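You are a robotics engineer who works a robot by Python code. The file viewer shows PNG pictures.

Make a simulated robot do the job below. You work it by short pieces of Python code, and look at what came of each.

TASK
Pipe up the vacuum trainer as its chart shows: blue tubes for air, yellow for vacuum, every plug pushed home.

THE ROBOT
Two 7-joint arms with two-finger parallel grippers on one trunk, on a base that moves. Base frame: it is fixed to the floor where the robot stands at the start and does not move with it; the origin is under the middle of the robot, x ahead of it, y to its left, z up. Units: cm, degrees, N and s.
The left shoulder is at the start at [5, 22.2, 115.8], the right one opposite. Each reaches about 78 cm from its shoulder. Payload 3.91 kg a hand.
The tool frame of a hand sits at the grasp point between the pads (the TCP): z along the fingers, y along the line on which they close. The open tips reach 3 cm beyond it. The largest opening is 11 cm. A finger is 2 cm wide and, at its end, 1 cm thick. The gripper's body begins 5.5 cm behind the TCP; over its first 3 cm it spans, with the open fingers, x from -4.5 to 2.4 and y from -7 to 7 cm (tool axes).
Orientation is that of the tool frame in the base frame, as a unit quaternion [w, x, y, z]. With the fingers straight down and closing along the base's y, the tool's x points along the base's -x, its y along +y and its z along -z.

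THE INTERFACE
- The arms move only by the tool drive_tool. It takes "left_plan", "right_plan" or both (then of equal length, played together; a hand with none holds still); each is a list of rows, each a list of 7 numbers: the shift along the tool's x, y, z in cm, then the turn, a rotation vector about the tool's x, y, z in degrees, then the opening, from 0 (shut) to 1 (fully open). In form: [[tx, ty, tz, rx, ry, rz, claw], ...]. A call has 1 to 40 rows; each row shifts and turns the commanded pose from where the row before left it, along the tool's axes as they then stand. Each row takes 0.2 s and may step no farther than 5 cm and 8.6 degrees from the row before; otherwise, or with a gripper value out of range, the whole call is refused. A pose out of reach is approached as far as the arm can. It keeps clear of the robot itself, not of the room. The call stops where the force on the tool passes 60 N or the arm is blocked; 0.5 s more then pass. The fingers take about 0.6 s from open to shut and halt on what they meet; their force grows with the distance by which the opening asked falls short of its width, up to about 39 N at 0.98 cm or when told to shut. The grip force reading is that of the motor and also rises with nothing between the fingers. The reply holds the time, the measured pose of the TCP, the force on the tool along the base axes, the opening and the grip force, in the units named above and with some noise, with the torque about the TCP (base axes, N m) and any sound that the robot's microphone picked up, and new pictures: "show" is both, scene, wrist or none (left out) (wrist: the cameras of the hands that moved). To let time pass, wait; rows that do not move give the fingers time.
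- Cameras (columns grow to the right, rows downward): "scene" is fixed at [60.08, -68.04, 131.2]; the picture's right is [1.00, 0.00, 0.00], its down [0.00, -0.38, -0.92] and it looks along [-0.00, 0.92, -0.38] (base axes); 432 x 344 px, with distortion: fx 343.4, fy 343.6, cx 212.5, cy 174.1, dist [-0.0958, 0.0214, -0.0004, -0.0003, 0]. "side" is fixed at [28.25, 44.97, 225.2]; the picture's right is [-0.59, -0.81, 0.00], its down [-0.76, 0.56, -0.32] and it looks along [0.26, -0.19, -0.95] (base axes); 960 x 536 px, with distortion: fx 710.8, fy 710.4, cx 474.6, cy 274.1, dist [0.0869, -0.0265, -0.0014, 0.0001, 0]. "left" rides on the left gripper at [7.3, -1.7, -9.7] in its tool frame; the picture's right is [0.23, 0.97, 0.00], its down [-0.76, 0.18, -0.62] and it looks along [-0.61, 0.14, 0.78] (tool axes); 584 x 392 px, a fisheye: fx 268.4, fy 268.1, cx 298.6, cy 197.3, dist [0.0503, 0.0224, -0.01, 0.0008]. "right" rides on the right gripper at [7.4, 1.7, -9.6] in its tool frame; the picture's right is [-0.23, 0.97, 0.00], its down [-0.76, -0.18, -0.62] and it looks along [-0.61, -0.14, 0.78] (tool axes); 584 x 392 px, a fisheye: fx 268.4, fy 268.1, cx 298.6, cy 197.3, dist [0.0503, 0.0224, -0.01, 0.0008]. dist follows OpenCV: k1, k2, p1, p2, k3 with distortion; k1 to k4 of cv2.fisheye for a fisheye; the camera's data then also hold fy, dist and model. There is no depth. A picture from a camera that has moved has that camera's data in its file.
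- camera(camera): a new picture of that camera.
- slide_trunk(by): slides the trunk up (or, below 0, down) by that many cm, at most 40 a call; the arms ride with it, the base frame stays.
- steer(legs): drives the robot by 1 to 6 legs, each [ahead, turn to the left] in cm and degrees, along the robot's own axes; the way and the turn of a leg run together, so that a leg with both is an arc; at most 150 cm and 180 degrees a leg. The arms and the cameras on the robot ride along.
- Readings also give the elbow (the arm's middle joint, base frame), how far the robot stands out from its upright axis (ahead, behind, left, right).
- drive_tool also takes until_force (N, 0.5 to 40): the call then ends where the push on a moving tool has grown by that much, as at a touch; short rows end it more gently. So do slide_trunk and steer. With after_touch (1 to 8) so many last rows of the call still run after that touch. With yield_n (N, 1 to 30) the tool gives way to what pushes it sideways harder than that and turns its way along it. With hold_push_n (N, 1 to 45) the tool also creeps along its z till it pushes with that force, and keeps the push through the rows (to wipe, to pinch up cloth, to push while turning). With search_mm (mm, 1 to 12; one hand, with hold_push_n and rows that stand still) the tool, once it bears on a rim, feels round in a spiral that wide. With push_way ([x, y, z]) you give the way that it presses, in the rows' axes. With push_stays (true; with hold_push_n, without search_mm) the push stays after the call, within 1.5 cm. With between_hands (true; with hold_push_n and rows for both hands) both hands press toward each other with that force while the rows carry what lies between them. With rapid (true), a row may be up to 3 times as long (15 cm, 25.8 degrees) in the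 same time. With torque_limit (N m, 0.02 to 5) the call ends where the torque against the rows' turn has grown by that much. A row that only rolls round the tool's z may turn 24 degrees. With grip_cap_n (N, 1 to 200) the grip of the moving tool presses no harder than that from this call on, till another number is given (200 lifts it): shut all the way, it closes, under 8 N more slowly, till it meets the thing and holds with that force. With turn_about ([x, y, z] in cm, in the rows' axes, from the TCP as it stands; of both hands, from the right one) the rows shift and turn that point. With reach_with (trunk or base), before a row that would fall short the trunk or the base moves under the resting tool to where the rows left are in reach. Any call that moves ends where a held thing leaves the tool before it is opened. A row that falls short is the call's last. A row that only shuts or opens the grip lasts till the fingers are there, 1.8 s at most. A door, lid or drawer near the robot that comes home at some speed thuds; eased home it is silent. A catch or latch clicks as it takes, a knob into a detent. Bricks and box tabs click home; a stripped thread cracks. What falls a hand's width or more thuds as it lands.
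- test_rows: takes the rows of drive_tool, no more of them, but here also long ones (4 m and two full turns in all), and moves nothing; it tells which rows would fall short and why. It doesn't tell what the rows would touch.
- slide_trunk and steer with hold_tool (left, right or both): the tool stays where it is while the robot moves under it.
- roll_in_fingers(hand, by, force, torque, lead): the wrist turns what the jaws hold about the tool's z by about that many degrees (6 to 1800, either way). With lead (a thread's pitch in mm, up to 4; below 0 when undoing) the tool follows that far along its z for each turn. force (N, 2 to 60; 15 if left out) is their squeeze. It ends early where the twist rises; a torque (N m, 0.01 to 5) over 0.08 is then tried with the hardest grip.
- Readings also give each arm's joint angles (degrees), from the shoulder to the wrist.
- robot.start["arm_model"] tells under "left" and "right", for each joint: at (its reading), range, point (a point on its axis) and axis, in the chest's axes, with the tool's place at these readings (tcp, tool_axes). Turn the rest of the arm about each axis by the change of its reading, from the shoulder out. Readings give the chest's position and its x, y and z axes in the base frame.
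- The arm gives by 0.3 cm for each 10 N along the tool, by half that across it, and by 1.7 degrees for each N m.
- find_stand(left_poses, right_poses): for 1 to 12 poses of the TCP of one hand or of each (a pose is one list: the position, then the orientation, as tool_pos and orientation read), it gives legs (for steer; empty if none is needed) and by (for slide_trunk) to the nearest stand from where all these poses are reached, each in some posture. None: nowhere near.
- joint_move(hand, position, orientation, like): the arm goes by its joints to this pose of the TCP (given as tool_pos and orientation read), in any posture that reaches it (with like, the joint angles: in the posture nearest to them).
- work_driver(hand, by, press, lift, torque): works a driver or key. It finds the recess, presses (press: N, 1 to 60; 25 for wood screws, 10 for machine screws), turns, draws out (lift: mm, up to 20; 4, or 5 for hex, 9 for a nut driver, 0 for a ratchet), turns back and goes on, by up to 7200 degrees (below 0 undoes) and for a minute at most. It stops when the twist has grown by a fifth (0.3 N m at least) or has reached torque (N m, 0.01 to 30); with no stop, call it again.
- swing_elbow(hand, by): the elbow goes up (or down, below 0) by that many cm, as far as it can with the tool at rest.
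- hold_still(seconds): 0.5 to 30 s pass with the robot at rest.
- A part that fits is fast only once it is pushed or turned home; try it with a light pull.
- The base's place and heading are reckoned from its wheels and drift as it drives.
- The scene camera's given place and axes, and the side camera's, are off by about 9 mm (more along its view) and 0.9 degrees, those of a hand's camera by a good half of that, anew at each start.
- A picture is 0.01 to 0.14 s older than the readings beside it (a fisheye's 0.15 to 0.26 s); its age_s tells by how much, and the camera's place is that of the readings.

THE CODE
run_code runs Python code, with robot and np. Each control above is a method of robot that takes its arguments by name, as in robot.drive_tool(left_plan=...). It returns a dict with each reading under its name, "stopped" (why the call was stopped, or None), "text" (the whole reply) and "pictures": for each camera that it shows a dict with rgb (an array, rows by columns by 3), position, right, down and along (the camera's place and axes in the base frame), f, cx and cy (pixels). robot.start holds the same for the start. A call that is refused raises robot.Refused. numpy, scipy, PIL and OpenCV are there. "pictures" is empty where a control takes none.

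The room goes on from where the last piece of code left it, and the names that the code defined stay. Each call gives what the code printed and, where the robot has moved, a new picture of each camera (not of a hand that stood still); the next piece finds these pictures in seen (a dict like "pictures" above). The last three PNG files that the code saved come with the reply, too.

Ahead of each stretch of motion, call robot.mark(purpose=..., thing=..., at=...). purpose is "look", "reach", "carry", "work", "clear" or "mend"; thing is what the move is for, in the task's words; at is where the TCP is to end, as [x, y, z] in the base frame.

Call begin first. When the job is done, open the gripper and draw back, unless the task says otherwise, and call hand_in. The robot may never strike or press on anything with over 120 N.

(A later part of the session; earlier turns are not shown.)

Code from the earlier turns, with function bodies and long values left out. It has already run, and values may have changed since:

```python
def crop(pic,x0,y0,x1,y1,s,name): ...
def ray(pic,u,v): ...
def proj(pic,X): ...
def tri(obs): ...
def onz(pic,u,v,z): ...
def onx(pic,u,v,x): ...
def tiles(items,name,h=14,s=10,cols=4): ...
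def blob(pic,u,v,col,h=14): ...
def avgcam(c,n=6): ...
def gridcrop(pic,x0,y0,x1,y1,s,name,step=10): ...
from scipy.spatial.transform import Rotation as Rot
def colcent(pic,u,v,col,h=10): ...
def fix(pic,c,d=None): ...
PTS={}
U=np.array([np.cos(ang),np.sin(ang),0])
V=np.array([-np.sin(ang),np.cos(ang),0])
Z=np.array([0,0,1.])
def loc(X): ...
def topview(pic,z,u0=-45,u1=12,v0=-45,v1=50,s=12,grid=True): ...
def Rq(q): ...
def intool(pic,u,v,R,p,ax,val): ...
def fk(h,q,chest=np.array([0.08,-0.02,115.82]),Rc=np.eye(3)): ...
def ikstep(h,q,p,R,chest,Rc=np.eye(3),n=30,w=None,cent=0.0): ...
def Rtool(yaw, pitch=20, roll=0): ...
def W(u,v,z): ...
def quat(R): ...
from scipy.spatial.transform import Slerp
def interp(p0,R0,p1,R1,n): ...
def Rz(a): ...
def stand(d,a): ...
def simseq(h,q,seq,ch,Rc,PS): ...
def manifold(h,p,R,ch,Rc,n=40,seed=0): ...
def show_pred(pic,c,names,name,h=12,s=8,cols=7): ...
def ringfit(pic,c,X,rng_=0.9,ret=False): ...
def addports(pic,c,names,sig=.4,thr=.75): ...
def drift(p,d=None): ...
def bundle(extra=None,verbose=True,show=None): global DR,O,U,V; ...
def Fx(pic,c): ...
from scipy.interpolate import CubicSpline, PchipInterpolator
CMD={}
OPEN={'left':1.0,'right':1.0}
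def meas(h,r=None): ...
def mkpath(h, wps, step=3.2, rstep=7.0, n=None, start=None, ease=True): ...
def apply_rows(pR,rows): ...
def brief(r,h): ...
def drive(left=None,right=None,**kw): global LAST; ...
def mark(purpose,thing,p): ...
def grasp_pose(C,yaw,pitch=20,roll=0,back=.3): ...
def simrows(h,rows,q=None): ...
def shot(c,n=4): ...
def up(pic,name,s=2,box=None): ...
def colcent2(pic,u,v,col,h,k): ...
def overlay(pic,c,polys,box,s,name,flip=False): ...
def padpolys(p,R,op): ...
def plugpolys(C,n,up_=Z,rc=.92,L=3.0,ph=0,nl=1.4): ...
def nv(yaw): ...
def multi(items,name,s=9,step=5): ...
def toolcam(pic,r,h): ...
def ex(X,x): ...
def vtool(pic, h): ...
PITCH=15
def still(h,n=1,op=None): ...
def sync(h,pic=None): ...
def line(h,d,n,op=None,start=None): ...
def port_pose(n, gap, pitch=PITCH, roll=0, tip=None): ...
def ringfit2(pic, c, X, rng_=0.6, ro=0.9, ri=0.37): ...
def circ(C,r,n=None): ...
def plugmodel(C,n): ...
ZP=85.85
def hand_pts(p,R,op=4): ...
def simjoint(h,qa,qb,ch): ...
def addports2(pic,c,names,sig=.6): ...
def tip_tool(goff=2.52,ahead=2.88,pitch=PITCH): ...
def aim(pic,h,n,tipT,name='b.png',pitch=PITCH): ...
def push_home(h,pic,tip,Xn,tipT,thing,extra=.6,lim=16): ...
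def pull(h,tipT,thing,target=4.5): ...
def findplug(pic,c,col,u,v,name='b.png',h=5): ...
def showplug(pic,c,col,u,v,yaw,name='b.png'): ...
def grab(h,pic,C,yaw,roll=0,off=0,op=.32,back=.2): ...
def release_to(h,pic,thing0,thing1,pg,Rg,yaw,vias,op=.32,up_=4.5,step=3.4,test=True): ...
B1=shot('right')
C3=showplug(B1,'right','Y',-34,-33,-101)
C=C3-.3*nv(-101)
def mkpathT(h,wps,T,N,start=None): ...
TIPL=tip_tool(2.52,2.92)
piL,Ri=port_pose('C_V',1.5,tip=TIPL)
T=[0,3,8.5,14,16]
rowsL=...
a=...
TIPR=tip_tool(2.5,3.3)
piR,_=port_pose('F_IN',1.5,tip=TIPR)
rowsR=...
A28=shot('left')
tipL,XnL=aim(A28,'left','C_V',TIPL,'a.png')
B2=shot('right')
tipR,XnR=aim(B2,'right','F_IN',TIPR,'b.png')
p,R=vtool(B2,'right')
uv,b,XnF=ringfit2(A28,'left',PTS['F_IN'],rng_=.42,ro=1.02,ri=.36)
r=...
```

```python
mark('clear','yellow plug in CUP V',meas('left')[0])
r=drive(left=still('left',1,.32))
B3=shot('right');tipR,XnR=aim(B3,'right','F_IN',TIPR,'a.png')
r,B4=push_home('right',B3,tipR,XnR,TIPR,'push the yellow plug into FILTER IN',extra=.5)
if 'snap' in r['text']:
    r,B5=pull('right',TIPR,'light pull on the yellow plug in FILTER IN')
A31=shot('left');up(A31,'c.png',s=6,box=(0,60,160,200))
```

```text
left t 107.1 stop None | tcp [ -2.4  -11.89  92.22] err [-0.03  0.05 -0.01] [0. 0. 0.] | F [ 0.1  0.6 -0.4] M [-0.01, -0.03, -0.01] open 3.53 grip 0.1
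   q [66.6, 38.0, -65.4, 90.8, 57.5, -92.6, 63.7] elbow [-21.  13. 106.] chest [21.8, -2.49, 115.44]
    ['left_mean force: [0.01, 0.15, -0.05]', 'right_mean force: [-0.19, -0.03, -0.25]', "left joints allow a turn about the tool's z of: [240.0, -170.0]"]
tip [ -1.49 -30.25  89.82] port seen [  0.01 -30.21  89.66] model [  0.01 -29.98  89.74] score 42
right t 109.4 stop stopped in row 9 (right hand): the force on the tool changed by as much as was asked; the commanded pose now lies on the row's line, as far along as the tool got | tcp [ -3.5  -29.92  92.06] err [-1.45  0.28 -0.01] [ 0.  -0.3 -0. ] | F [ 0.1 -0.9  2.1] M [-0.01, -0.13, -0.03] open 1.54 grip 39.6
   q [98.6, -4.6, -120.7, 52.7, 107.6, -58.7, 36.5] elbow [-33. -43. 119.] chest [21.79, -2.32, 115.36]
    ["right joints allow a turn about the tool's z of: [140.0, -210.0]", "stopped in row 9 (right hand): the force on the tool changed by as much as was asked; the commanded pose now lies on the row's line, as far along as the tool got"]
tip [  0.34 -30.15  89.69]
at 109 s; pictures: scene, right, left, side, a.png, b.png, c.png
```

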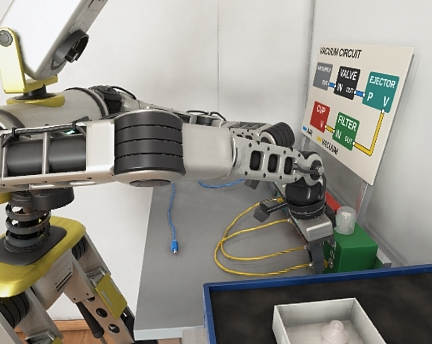

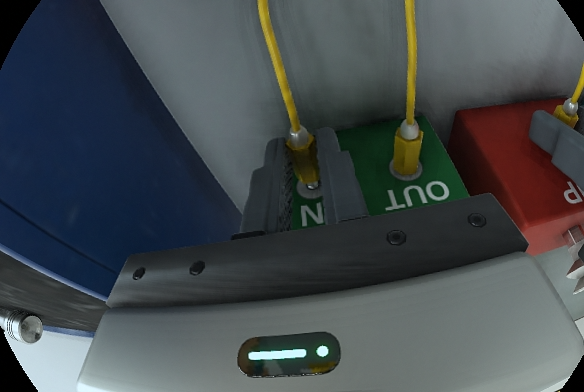

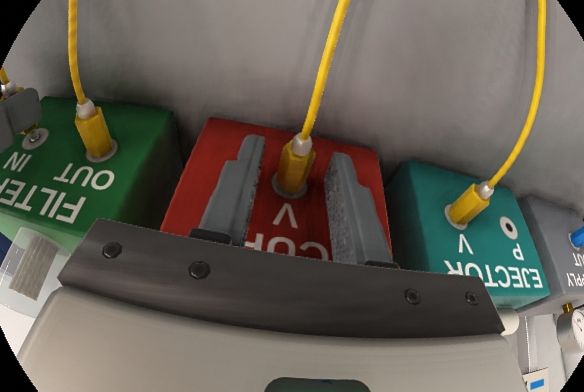

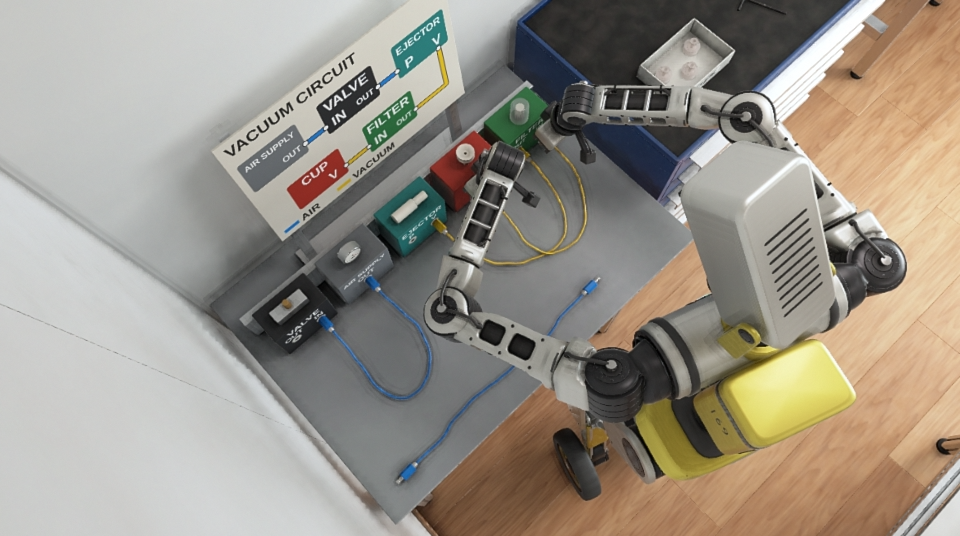

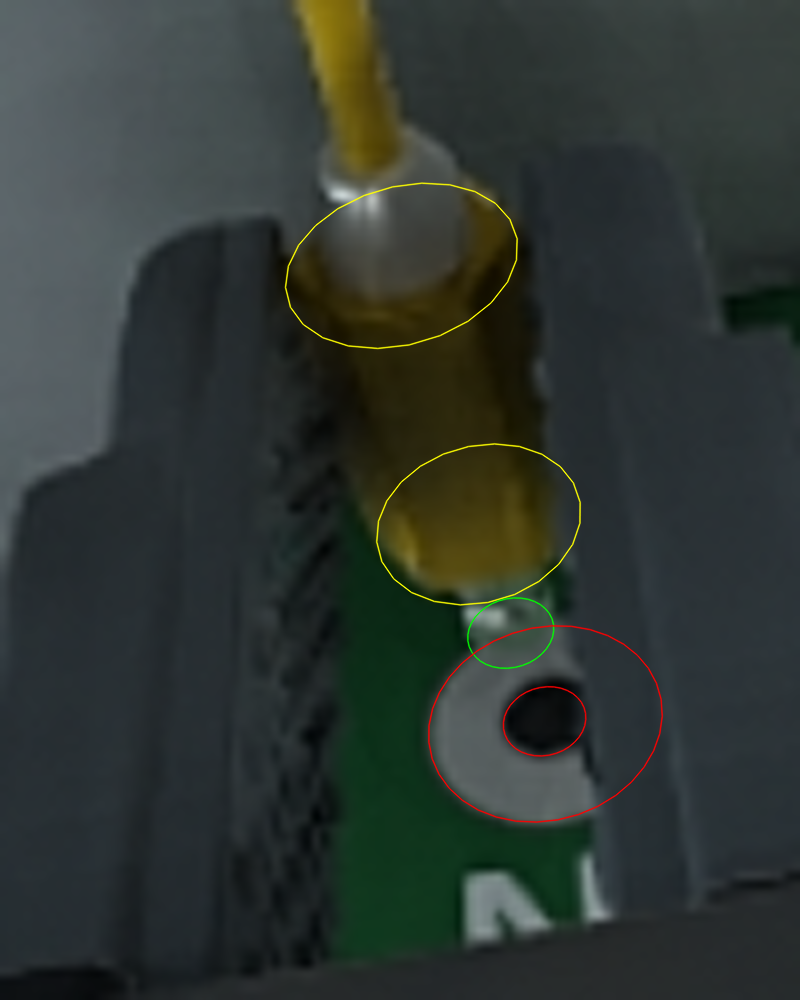

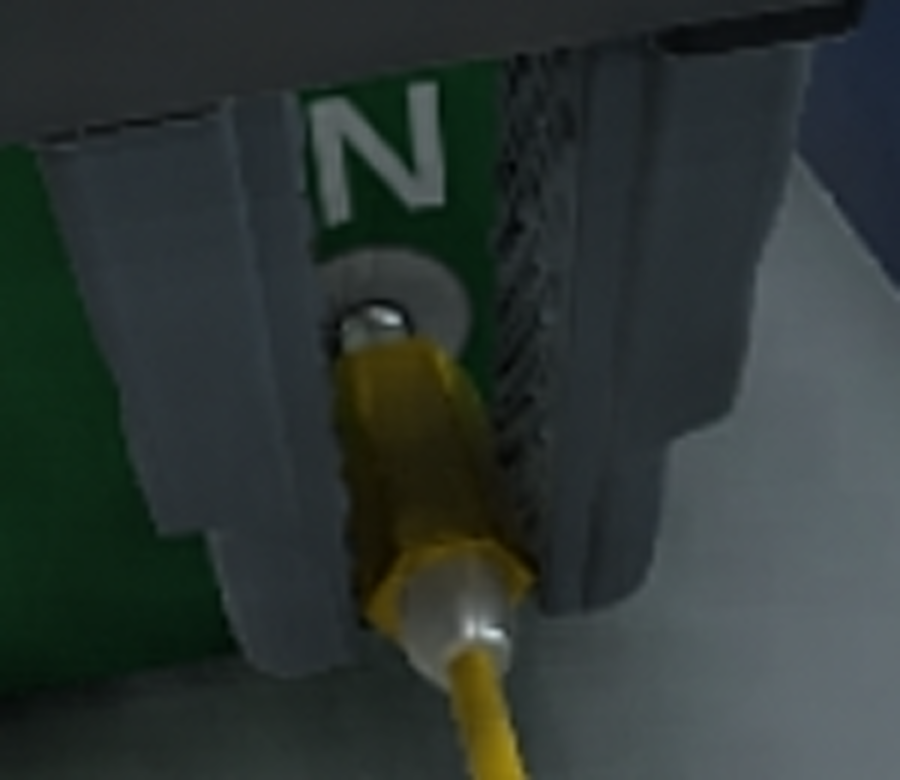

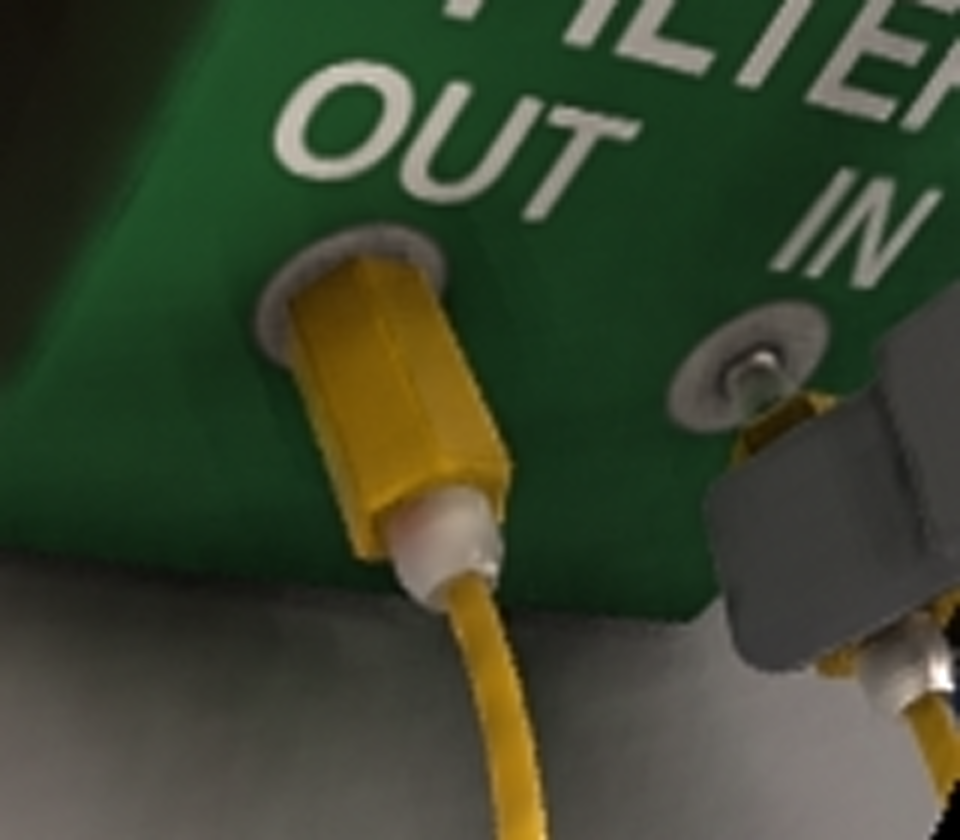

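```python
p,R=sync('right',B4)
mark('work','push the yellow plug home in FILTER IN',p+1.05*U)
r=drive(right=line('right',1.6*U,7),until_force=26)
B4=shot('right');p,R=vtool(B4,'right');print(loc(p+R@TIPR))
if 'snap' in r['text']:
    r,B5=pull('right',TIPR,'light pull on the yellow plug in FILTER IN')
A31=shot('left');up(A31,'c.png',s=6,box=(0,60,160,200));up(shot('right'),'b.png',s=6,box=(225,110,375,240))
```

```text
right t 111.1 stop None | tcp [ -2.47 -30.01  92.25] err [-0.45  0.13  0.16] [-0.1  0.8  0.2] | F [-11.3  -0.5   3. ] M [0.01, 0.14, -0.03] open 1.54 grip 38.6
   q [96.2, -7.3, -119.3, 44.8, 108.8, -61.6, 31.5] elbow [-32. -42. 118.] chest [21.65, -2.35, 115.34]
    ["right joints allow a turn about the tool's z of: [150.0, -200.0]", 'heard: snap']
[  1.464 -30.092  89.714]
right t 111.9 stop None | tcp [ -2.57 -30.01  92.06] err [ 0.2   0.13 -0.03] [ 0.2 -0.4  0.3] | F [7.4 1.7 0.7] M [0.07, -0.2, 0.07] open 1.54 grip 38.9
   q [97.2, -5.8, -119.6, 48.5, 107.5, -59.7, 33.8] elbow [-32. -42. 118.] chest [21.9, -2.38, 115.47]
    ['left_mean force: [0.01, 0.03, -0.17]', 'right_mean force: [6.97, 2.21, 0.72]', "right joints allow a turn about the tool's z of: [140.0, -200.0]"]
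tip [  1.28 -30.04  89.84] pull 7.2
at 112 s; pictures: scene, right, side, c.png, b.png
```

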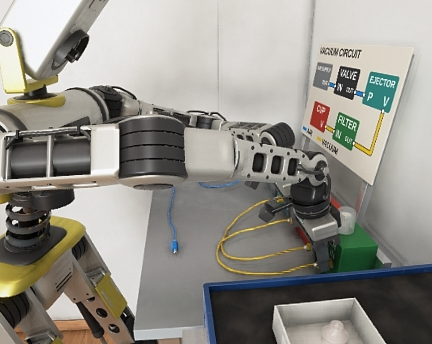

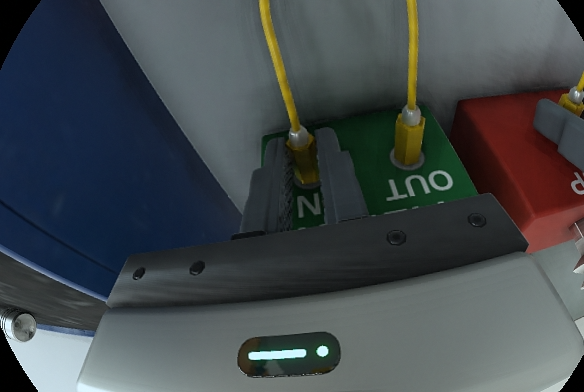

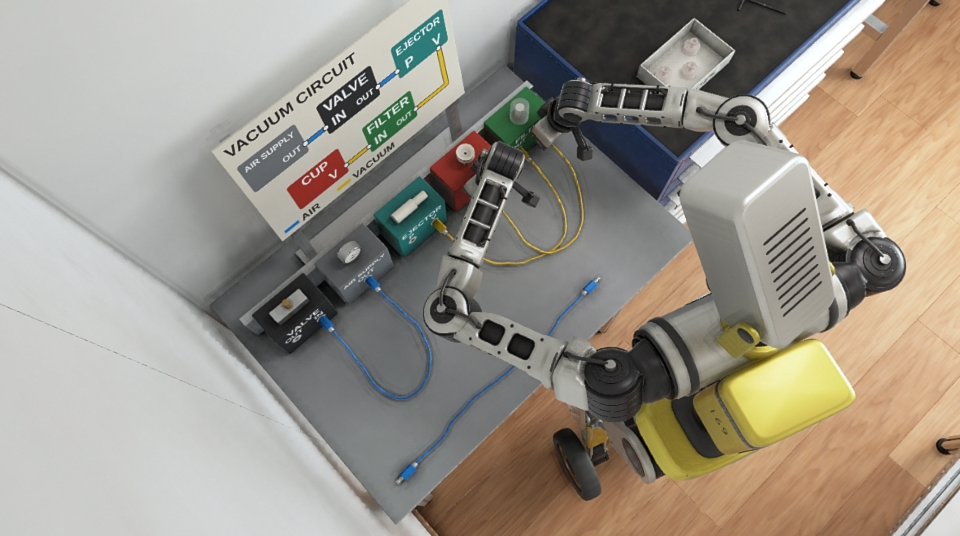

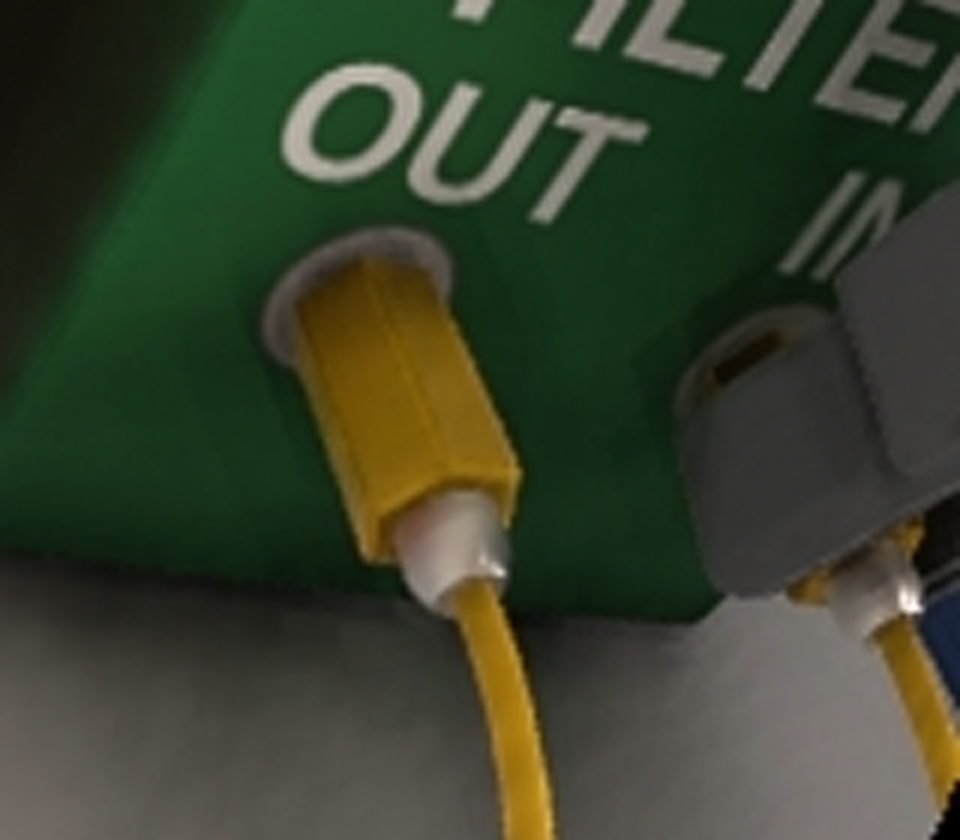

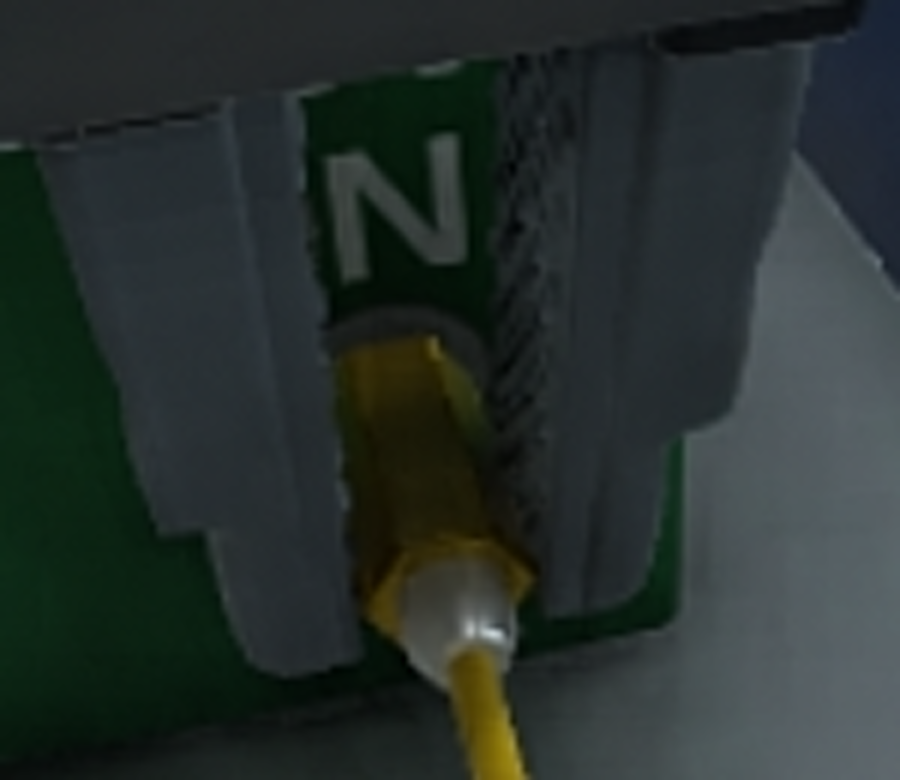

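```python
SD=avgcam('side');C=showplug(SD,'side','B',-33,37,91,'a.png')
YW=91;pg,Rg=grasp_pose(C,YW,PITCH,back=.15);pre=pg+4.5*Z-1.2*nv(YW)
p0,R0=sync('left');q0_,Q0=sync('right')
OPEN['right']=.32
rowsL=mkpath('left',[(p0+3.2*Z-2*U,R0,.32),(W(-12,3,99),Rtool(25,PITCH),.32),(W(-24,23,99),Rtool(62,PITCH),.32),(pre,Rg,.32)],step=3.7)+still('left',1,.32)
parkR=W(-20,-32,106)
rowsR=mkpath('right',[(q0_+3.2*Z-2*U,Q0,.32),(parkR,Rtool(-8,12),1.0)],step=2.4)
rowsR+=[[0,0,0,0,0,0,1.0]]*(len(rowsL)-len(rowsR));print(len(rowsL),len(rowsR))
print(robot.test_rows(left_plan=rowsL+line('left',pg-pre,2,op=.32,start=(pre,Rg)),right_plan=rowsR+[[0,0,0,0,0,0,1.0]]*2)['text'])
simrows('left',rowsL)
print([round(x[6],2) for x in rowsR])
```

```text
plug at -33.19 36.83
19 19
every row is in reach
2 [ -7. -10.  97.] [  68.   43.  -62.  103.   62. -102.   76.] [-22.  15. 108.] 0.0
5 [-11.   1.  99.] [  63.   64.  -54.  120.   70. -105.   88.] [-27.  25. 110.] 0.0
8 [-17.  11.  99.] [ 56.  89. -51. 131.  78. -96.  98.] [-37.  32. 115.] 0.0
11 [-22.  21.  99.] [ 54. 116. -59. 135.  84. -80. 100.] [-48.  33. 123.] 0.0
14 [-28.  29.  97.] [ 56. 133. -75. 132.  84. -69. 101.] [-55.  31. 126.] 0.0
17 [-33.  35.  93.] [ 57. 137. -90. 126.  79. -60. 106.] [-58.  30. 126.] 0.0
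18 [-33.  35.  93.] [ 57. 137. -90. 126.  79. -60. 106.] [-58.  30. 126.] 0.0
[0.32, 0.32, 0.37, 0.46, 0.55, 0.63, 0.72, 0.81, 0.9, 0.97, 1.0, 1.0, 1.0, 1.0, 1.0, 1.0, 1.0, 1.0, 1.0]
at 112 s; pictures: scene, side, a.png
```

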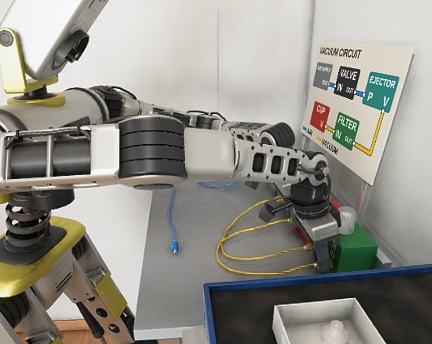

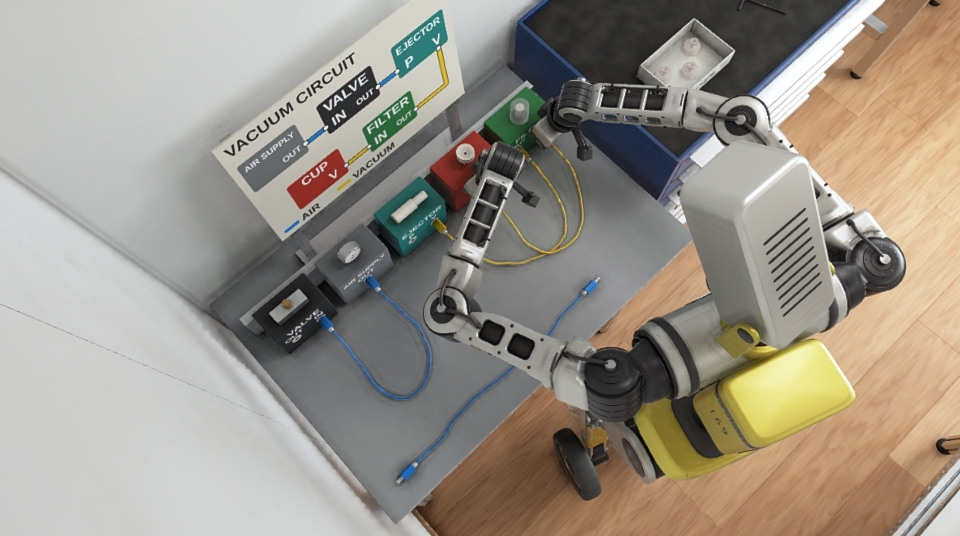

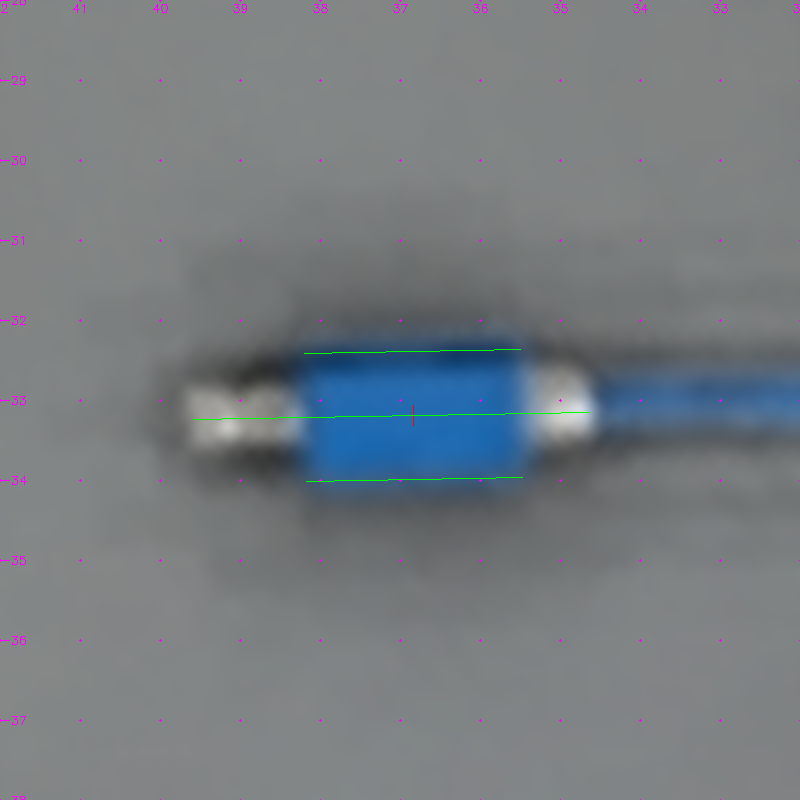

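```python
mark('clear','yellow plug in FILTER IN',parkR)
r=drive(right=still('right',1,.32))
mark('reach','near blue tube, left plug',pg)
r=drive(left=rowsL,right=rowsR)
A32=shot('left');up(A32,'a.png');C2=showplug(A32,'left','B',-33,37,YW)
```

```text
right t 112.9 stop None | tcp [ -2.74 -29.99  92.17] err [-0.05  0.05 -0.05] [-0.  -0.2  0.2] | F [0.4 0.1 0.1] M [-0.01, 0.0, -0.02] open 3.56 grip 0.0
   q [97.2, -5.7, -119.5, 48.8, 107.4, -59.6, 33.9] elbow [-33. -43. 118.] chest [21.86, -2.46, 115.4]
    ['left_mean force: [0.35, 0.06, -0.21]', 'right_mean force: [0.48, 0.24, 0.32]', "right joints allow a turn about the tool's z of: [140.0, -200.0]"]
left t 117.1 stop None | tcp [-33.16  34.82  92.61] err [-0.   -0.   -0.17] [-0.1 -0.2 -0.3] | F [0.1 0.1 0.6] M [0.0, 0.03, 0.0] open 3.53 grip 0.0
   q [59.4, 136.6, -91.4, 126.3, 78.4, -61.5, 105.3] elbow [-58.  31. 126.] chest [21.86, -2.47, 115.45]
    ["left joints allow a turn about the tool's z of: [280.0, -70.0]", "right joints allow a turn about the tool's z of: [130.0, -240.0]"]
right t 117.1 stop None | tcp [-20.03 -32.19 105.96] err [-0.03 -0.19 -0.04] [0.  0.2 0.2] | F [-0.7  0.4  0.7] M [0.02, -0.01, 0.01] open 11.03 grip 0.1
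   q [127.0, 18.7, -116.0, 102.8, 111.6, -67.2, 64.4] elbow [-42. -53. 132.] chest [21.86, -2.47, 115.45]
    ["left joints allow a turn about the tool's z of: [280.0, -70.0]", "right joints allow a turn about the tool's z of: [130.0, -240.0]"]
plug at -33.17 37.14
at 117 s; pictures: scene, right, left, side, a.png, b.png
```

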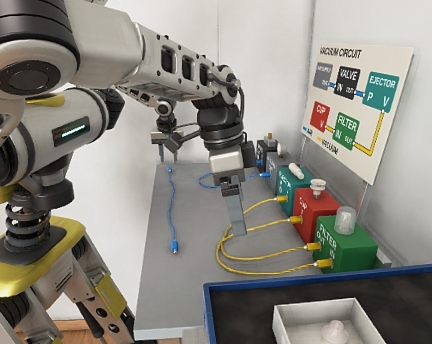

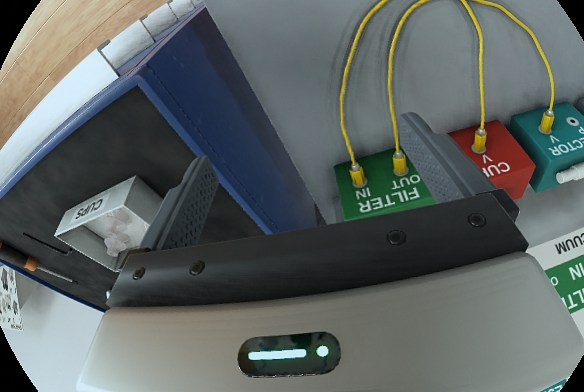

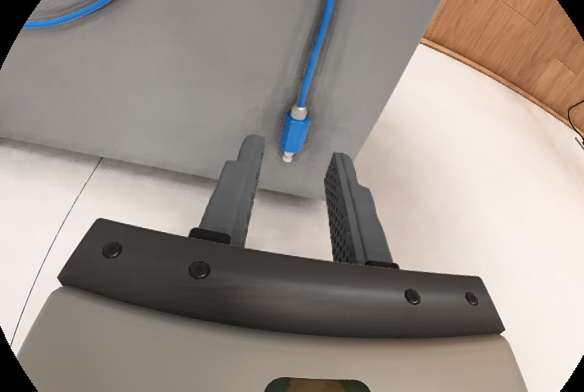

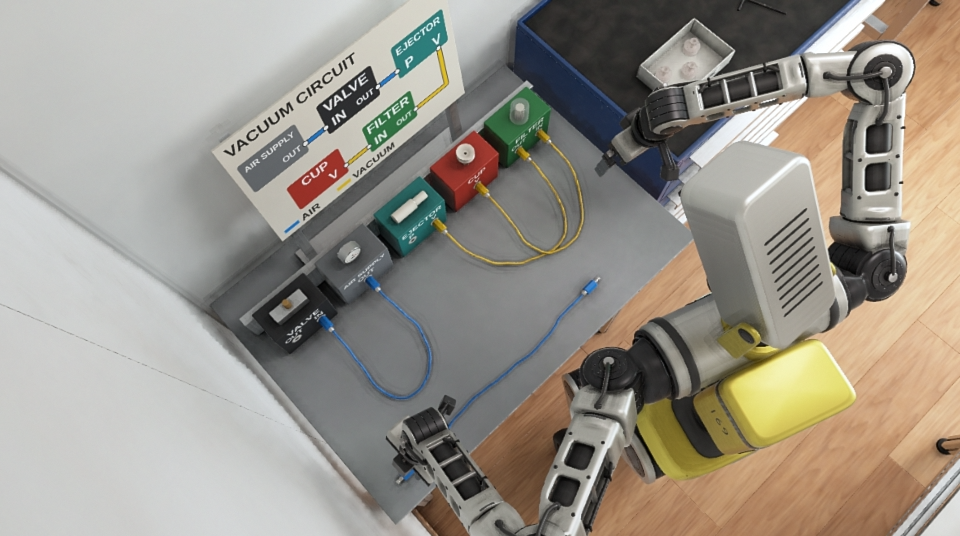

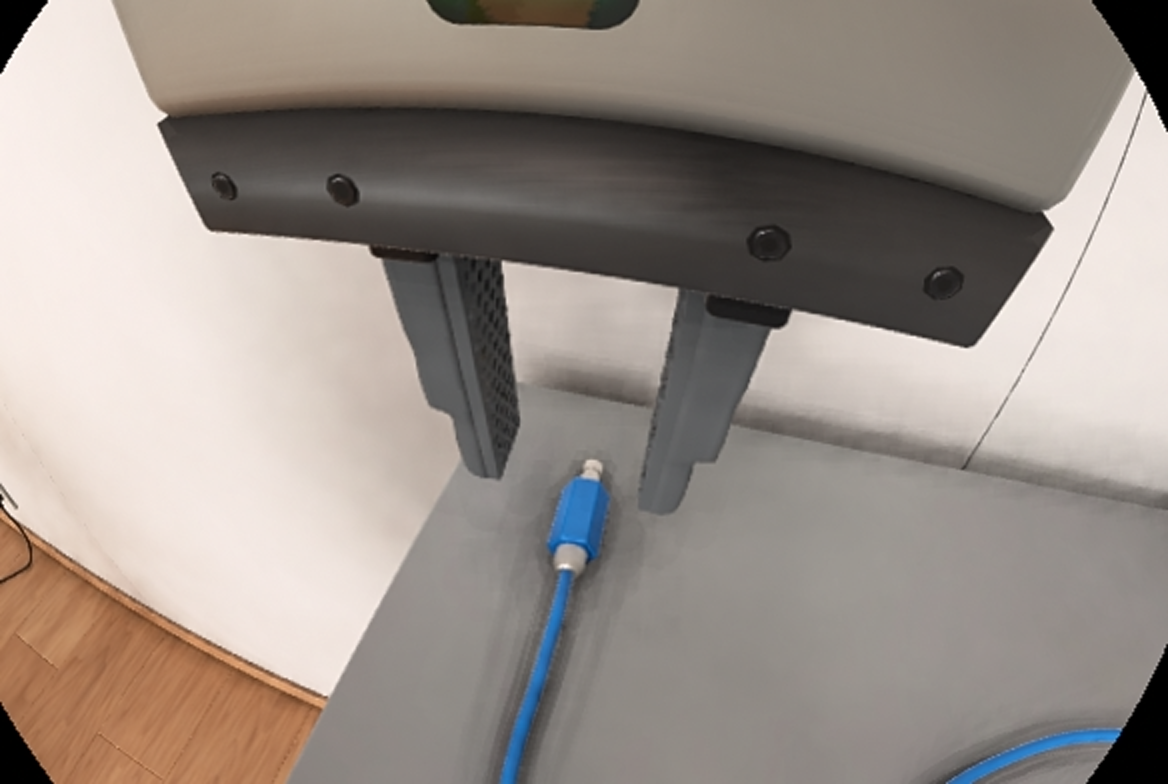

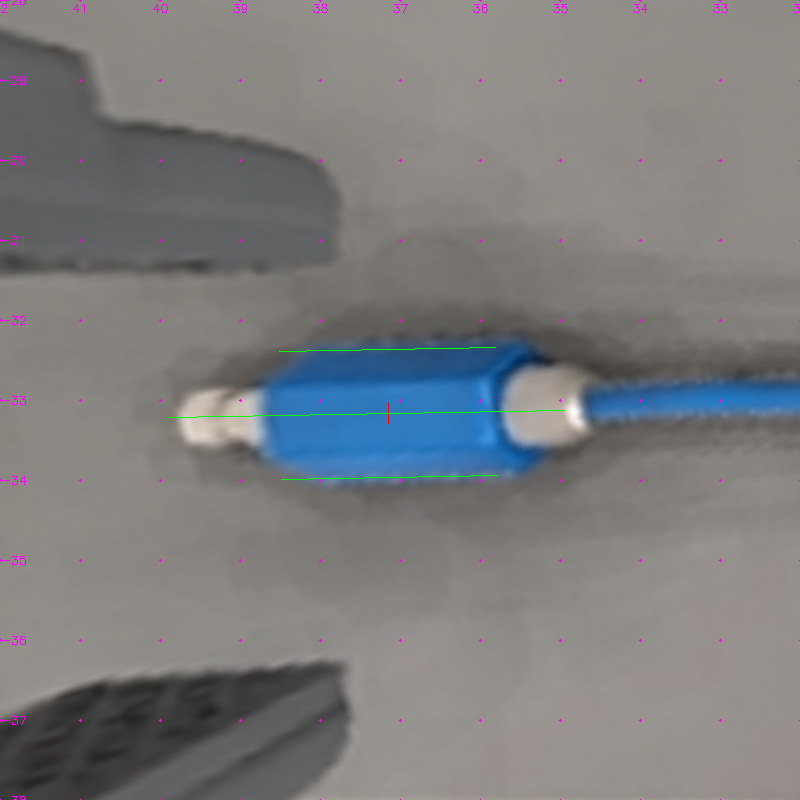

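```python
C=C2-.35*nv(YW);print(loc(C))
t_=grab('left',A32,C,YW,back=.15)
TIP=tip_tool(2.53,2.9)
pi,Ri=port_pose('V_OUT',1.4,roll=6,tip=TIP)
p0=CMD['left'][0]
rows=mkpath('left',[(p0+5*Z+1.5*U-1*V,Rtool(80,PITCH),0),(W(-20,34,99),Rtool(42,PITCH,3),0),(W(-9.5,35.2,96),Rtool(9,PITCH,6),0),(pi,Ri,0)],step=2.6)+still('left',1,0)
t=robot.test_rows(left_plan=rows+line('left',3.5*U,1,start=(pi,Ri)))['text'];print(t)
pR=CMD['left']
for x in rows:
    pR=apply_rows(pR,[x]);H=loc(hand_pts(*pR,1.6));print(H[:,1].max().round(1),end=' ')
simrows('left',rows)
assert t.startswith('every')
mark('carry','near blue tube, left plug to VALVE OUT',pi)
r=drive(left=rows)
A33=shot('left');tip,Xn=aim(A33,'left','V_OUT',TIP);up(A33,'a.png')
```

```text
[-33.16   36.793  85.85 ]
left t 118.3 stop None | tcp [-32.93  35.89  88.93] err [ 0.22 -0.1   0.05] [ 0.3 -0.1 -0.2] | F [0.4 0.4 0. ] M [0.01, 0.01, 0.02] open 3.53 grip 0.1
   q [59.5, 131.9, -98.2, 122.5, 73.0, -56.3, 108.2] elbow [-56.  32. 125.] chest [21.85, -2.47, 115.45]
    ["left joints allow a turn about the tool's z of: [290.0, -70.0]"]
left t 119.8 stop stopped in row 4 (left hand): the force on the tool changed by as much as was asked; the commanded pose now lies on the row's line, as far along as the tool got | tcp [-33.03  35.95  88.14] err [ 0.11 -0.04  0.31] [ 0.4 -0.  -0.2] | F [1.  0.4 0.2] M [-0.04, 0.01, 0.0] open 3.53 grip 0.0
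   q [59.5, 130.9, -99.6, 121.9, 71.9, -55.3, 109.1] elbow [-56.  32. 124.] chest [21.86, -2.47, 115.44]
    ["left joints allow a turn about the tool's z of: [290.0, -70.0]", "stopped in row 4 (left hand): the force on the tool changed by as much as was asked; the commanded pose now lies on the row's line, as far along as the tool got"]
lowest 85.06 dev [ 0.11 -0.12  0.04]
left t 120.5 stop None | tcp [-33.05  35.96  88.14] err [-0.03  0.06 -0.13] [ 0.1 -0.1 -0.1] | F [0.3 0.3 1. ] M [0.02, -0.02, 0.03] open 1.51 grip 38.8
   q [59.5, 130.9, -99.6, 121.9, 71.9, -55.3, 109.1] elbow [-56.  32. 124.] chest [21.86, -2.47, 115.45]
    ["left joints allow a turn about the tool's z of: [290.0, -70.0]"]
tip in tool [-2.88  0.    3.29] nominal [-2.78  0.    3.27]
every row is in reach
38.6 38.3 38.2 38.2 38.2 38.1 38.1 38.3 38.5 38.8 39.2 39.6 40.0 40.2 40.4 40.5 40.7 40.7 2 [-31.  35.  93.] [ 58. 136. -89. 125.  80. -60.  94.] [-57.  31. 126.] 0.0
5 [-26.  34.  97.] [ 57. 132. -77. 121.  86. -65.  74.] [-55.  31. 126.] 0.0
8 [-19.  34.  99.] [ 56. 121. -69. 111.  89. -69.  54.] [-51.  33. 124.] 0.0
11 [-13.  35.  98.] [ 55. 110. -66.  99.  88. -68.  32.] [-46.  33. 121.] 0.0
14 [-7. 35. 94.] [ 54.  98. -65.  83.  88. -66.  10.] [-40.  33. 118.] 0.0
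17 [-5. 36. 92.] [ 54.  93. -66.  76.  88. -64.   3.] [-38.  32. 116.] 0.001
left t 124.3 stop None | tcp [-4.8  35.81 92.06] err [ 0.14  0.1  -0.15] [-0.2 -0.2 -0.1] | F [ 0.5  0.5 -0.5] M [0.0, -0.02, -0.02] open 1.51 grip 39.1
   q [52.1, 92.5, -64.3, 75.3, 88.2, -63.6, 2.1] elbow [-38.  32. 116.] chest [21.85, -2.43, 115.44]
    ["left joints allow a turn about the tool's z of: [170.0, -170.0]"]
tip [-1.18 36.06 89.61] port seen [ 0.01 35.99 89.63] model [ 0.01 35.96 89.78] score 64
at 124 s; pictures: scene, left, side, c.png, b.png, a.png
```

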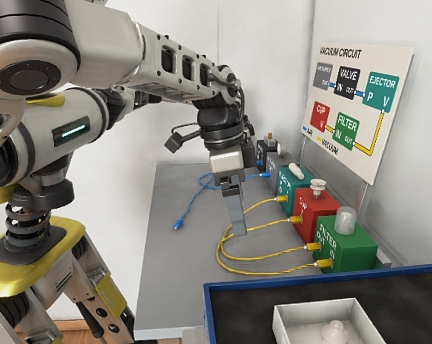

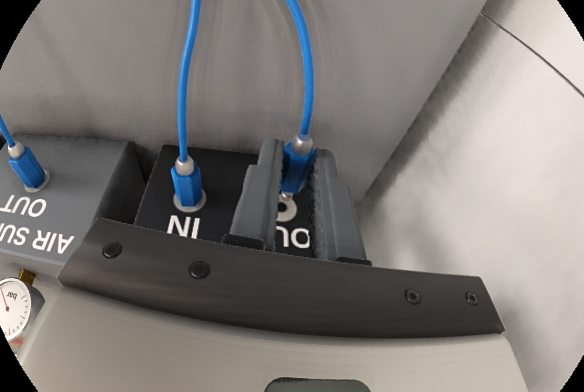

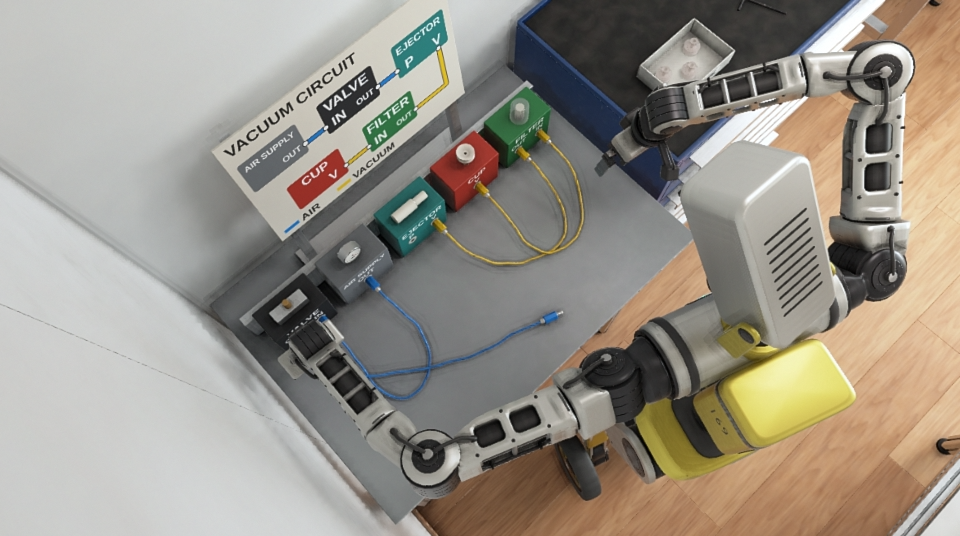

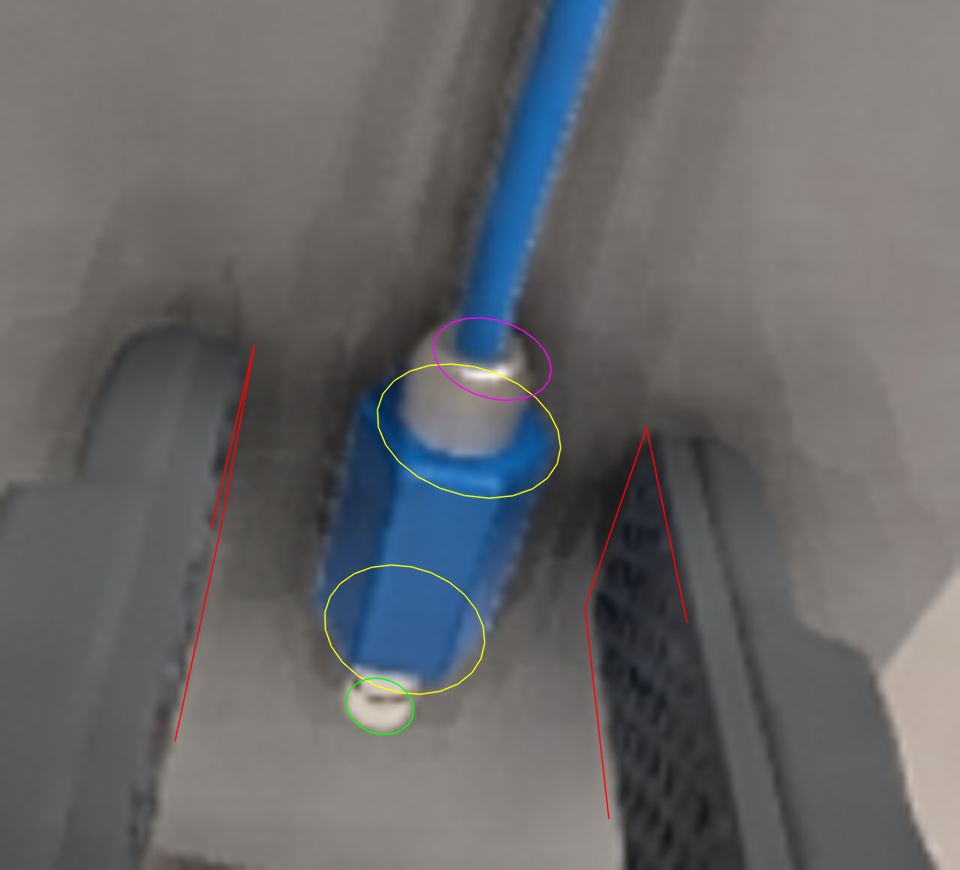

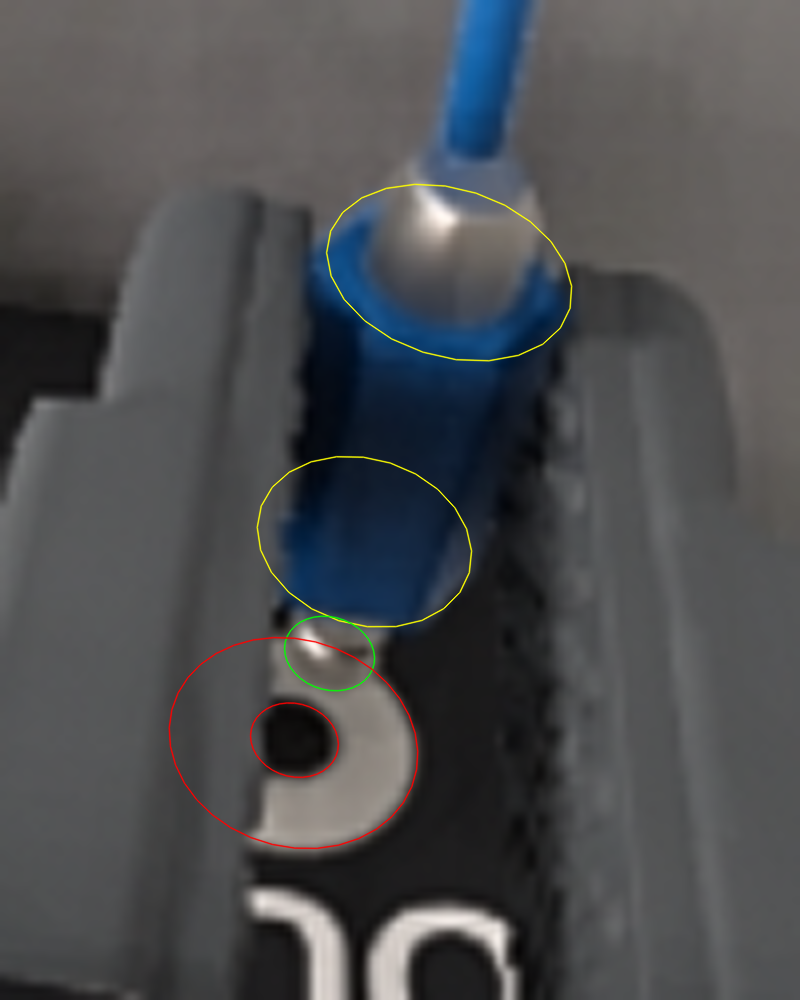

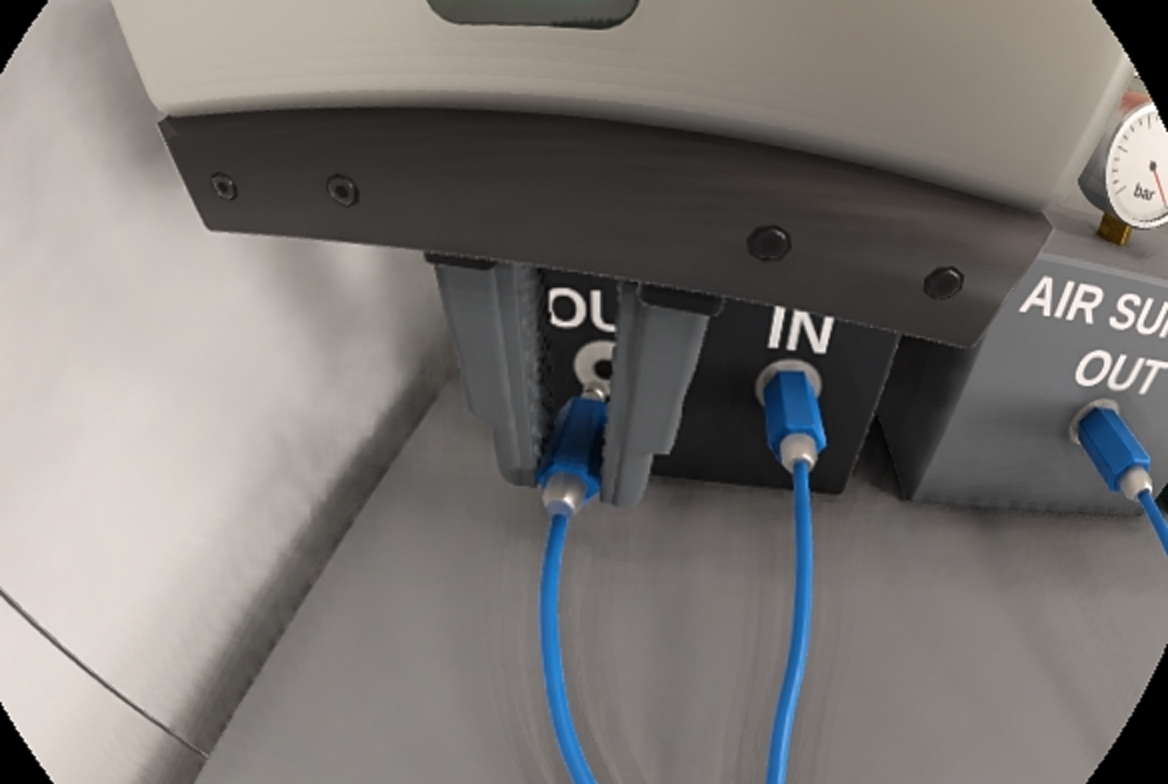

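```python
TIP=tip_tool(2.5,2.98);p,R=vtool(A33,'left');tip=p+R@TIP;print(loc(tip))
r,A34=push_home('left',A33,tip,Xn,TIP,'push the blue plug into VALVE OUT',extra=.55,lim=22)
if 'snap' in r['text']:
    r,A35=pull('left',TIP,'light pull on the blue plug in VALVE OUT')
SD=avgcam('side');c=loc(onz(Fx(SD,'side'),551,317,ZP));print(c)
C=showplug(SD,'side','B',round(c[0]),round(c[1]),-108,'a.png')
```

```text
[-1.112 36.054 89.64 ]
left t 127.1 stop None | tcp [-2.21 35.76 92.35] err [-0.53  0.03  0.33] [-0.2  0.8 -0.1] | F [-9.6 -1.2  0.4] M [-0.03, 0.19, -0.05] open 1.51 grip 39.6
   q [54.7, 85.9, -61.4, 67.1, 84.7, -68.5, -0.6] elbow [-35.  31. 114.] chest [21.66, -2.49, 115.42]
    ["left joints allow a turn about the tool's z of: [170.0, -170.0]", 'heard: snap']
tip [ 1.32 36.02 89.82]
left t 128.1 stop None | tcp [-2.35 35.76 92.19] err [ 0.54 -0.   -0.16] [ 0.4 -1.4  0.1] | F [6.4 2.7 0. ] M [0.07, -0.11, 0.04] open 1.51 grip 39.0
   q [53.8, 87.4, -61.7, 69.2, 85.2, -66.3, 0.5] elbow [-36.  31. 114.] chest [21.89, -2.43, 115.39]
    ['left_mean force: [4.4, 2.7, 0.46]', 'right_mean force: [-0.59, -0.09, 0.0]', "left joints allow a turn about the tool's z of: [170.0, -170.0]"]
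tip [ 1.32 35.99 89.84] pull 4.7
[-30.427  -4.027  85.85 ]
plug at -29.97 -2.76
at 128 s; pictures: scene, left, side, b.png, a.png
```

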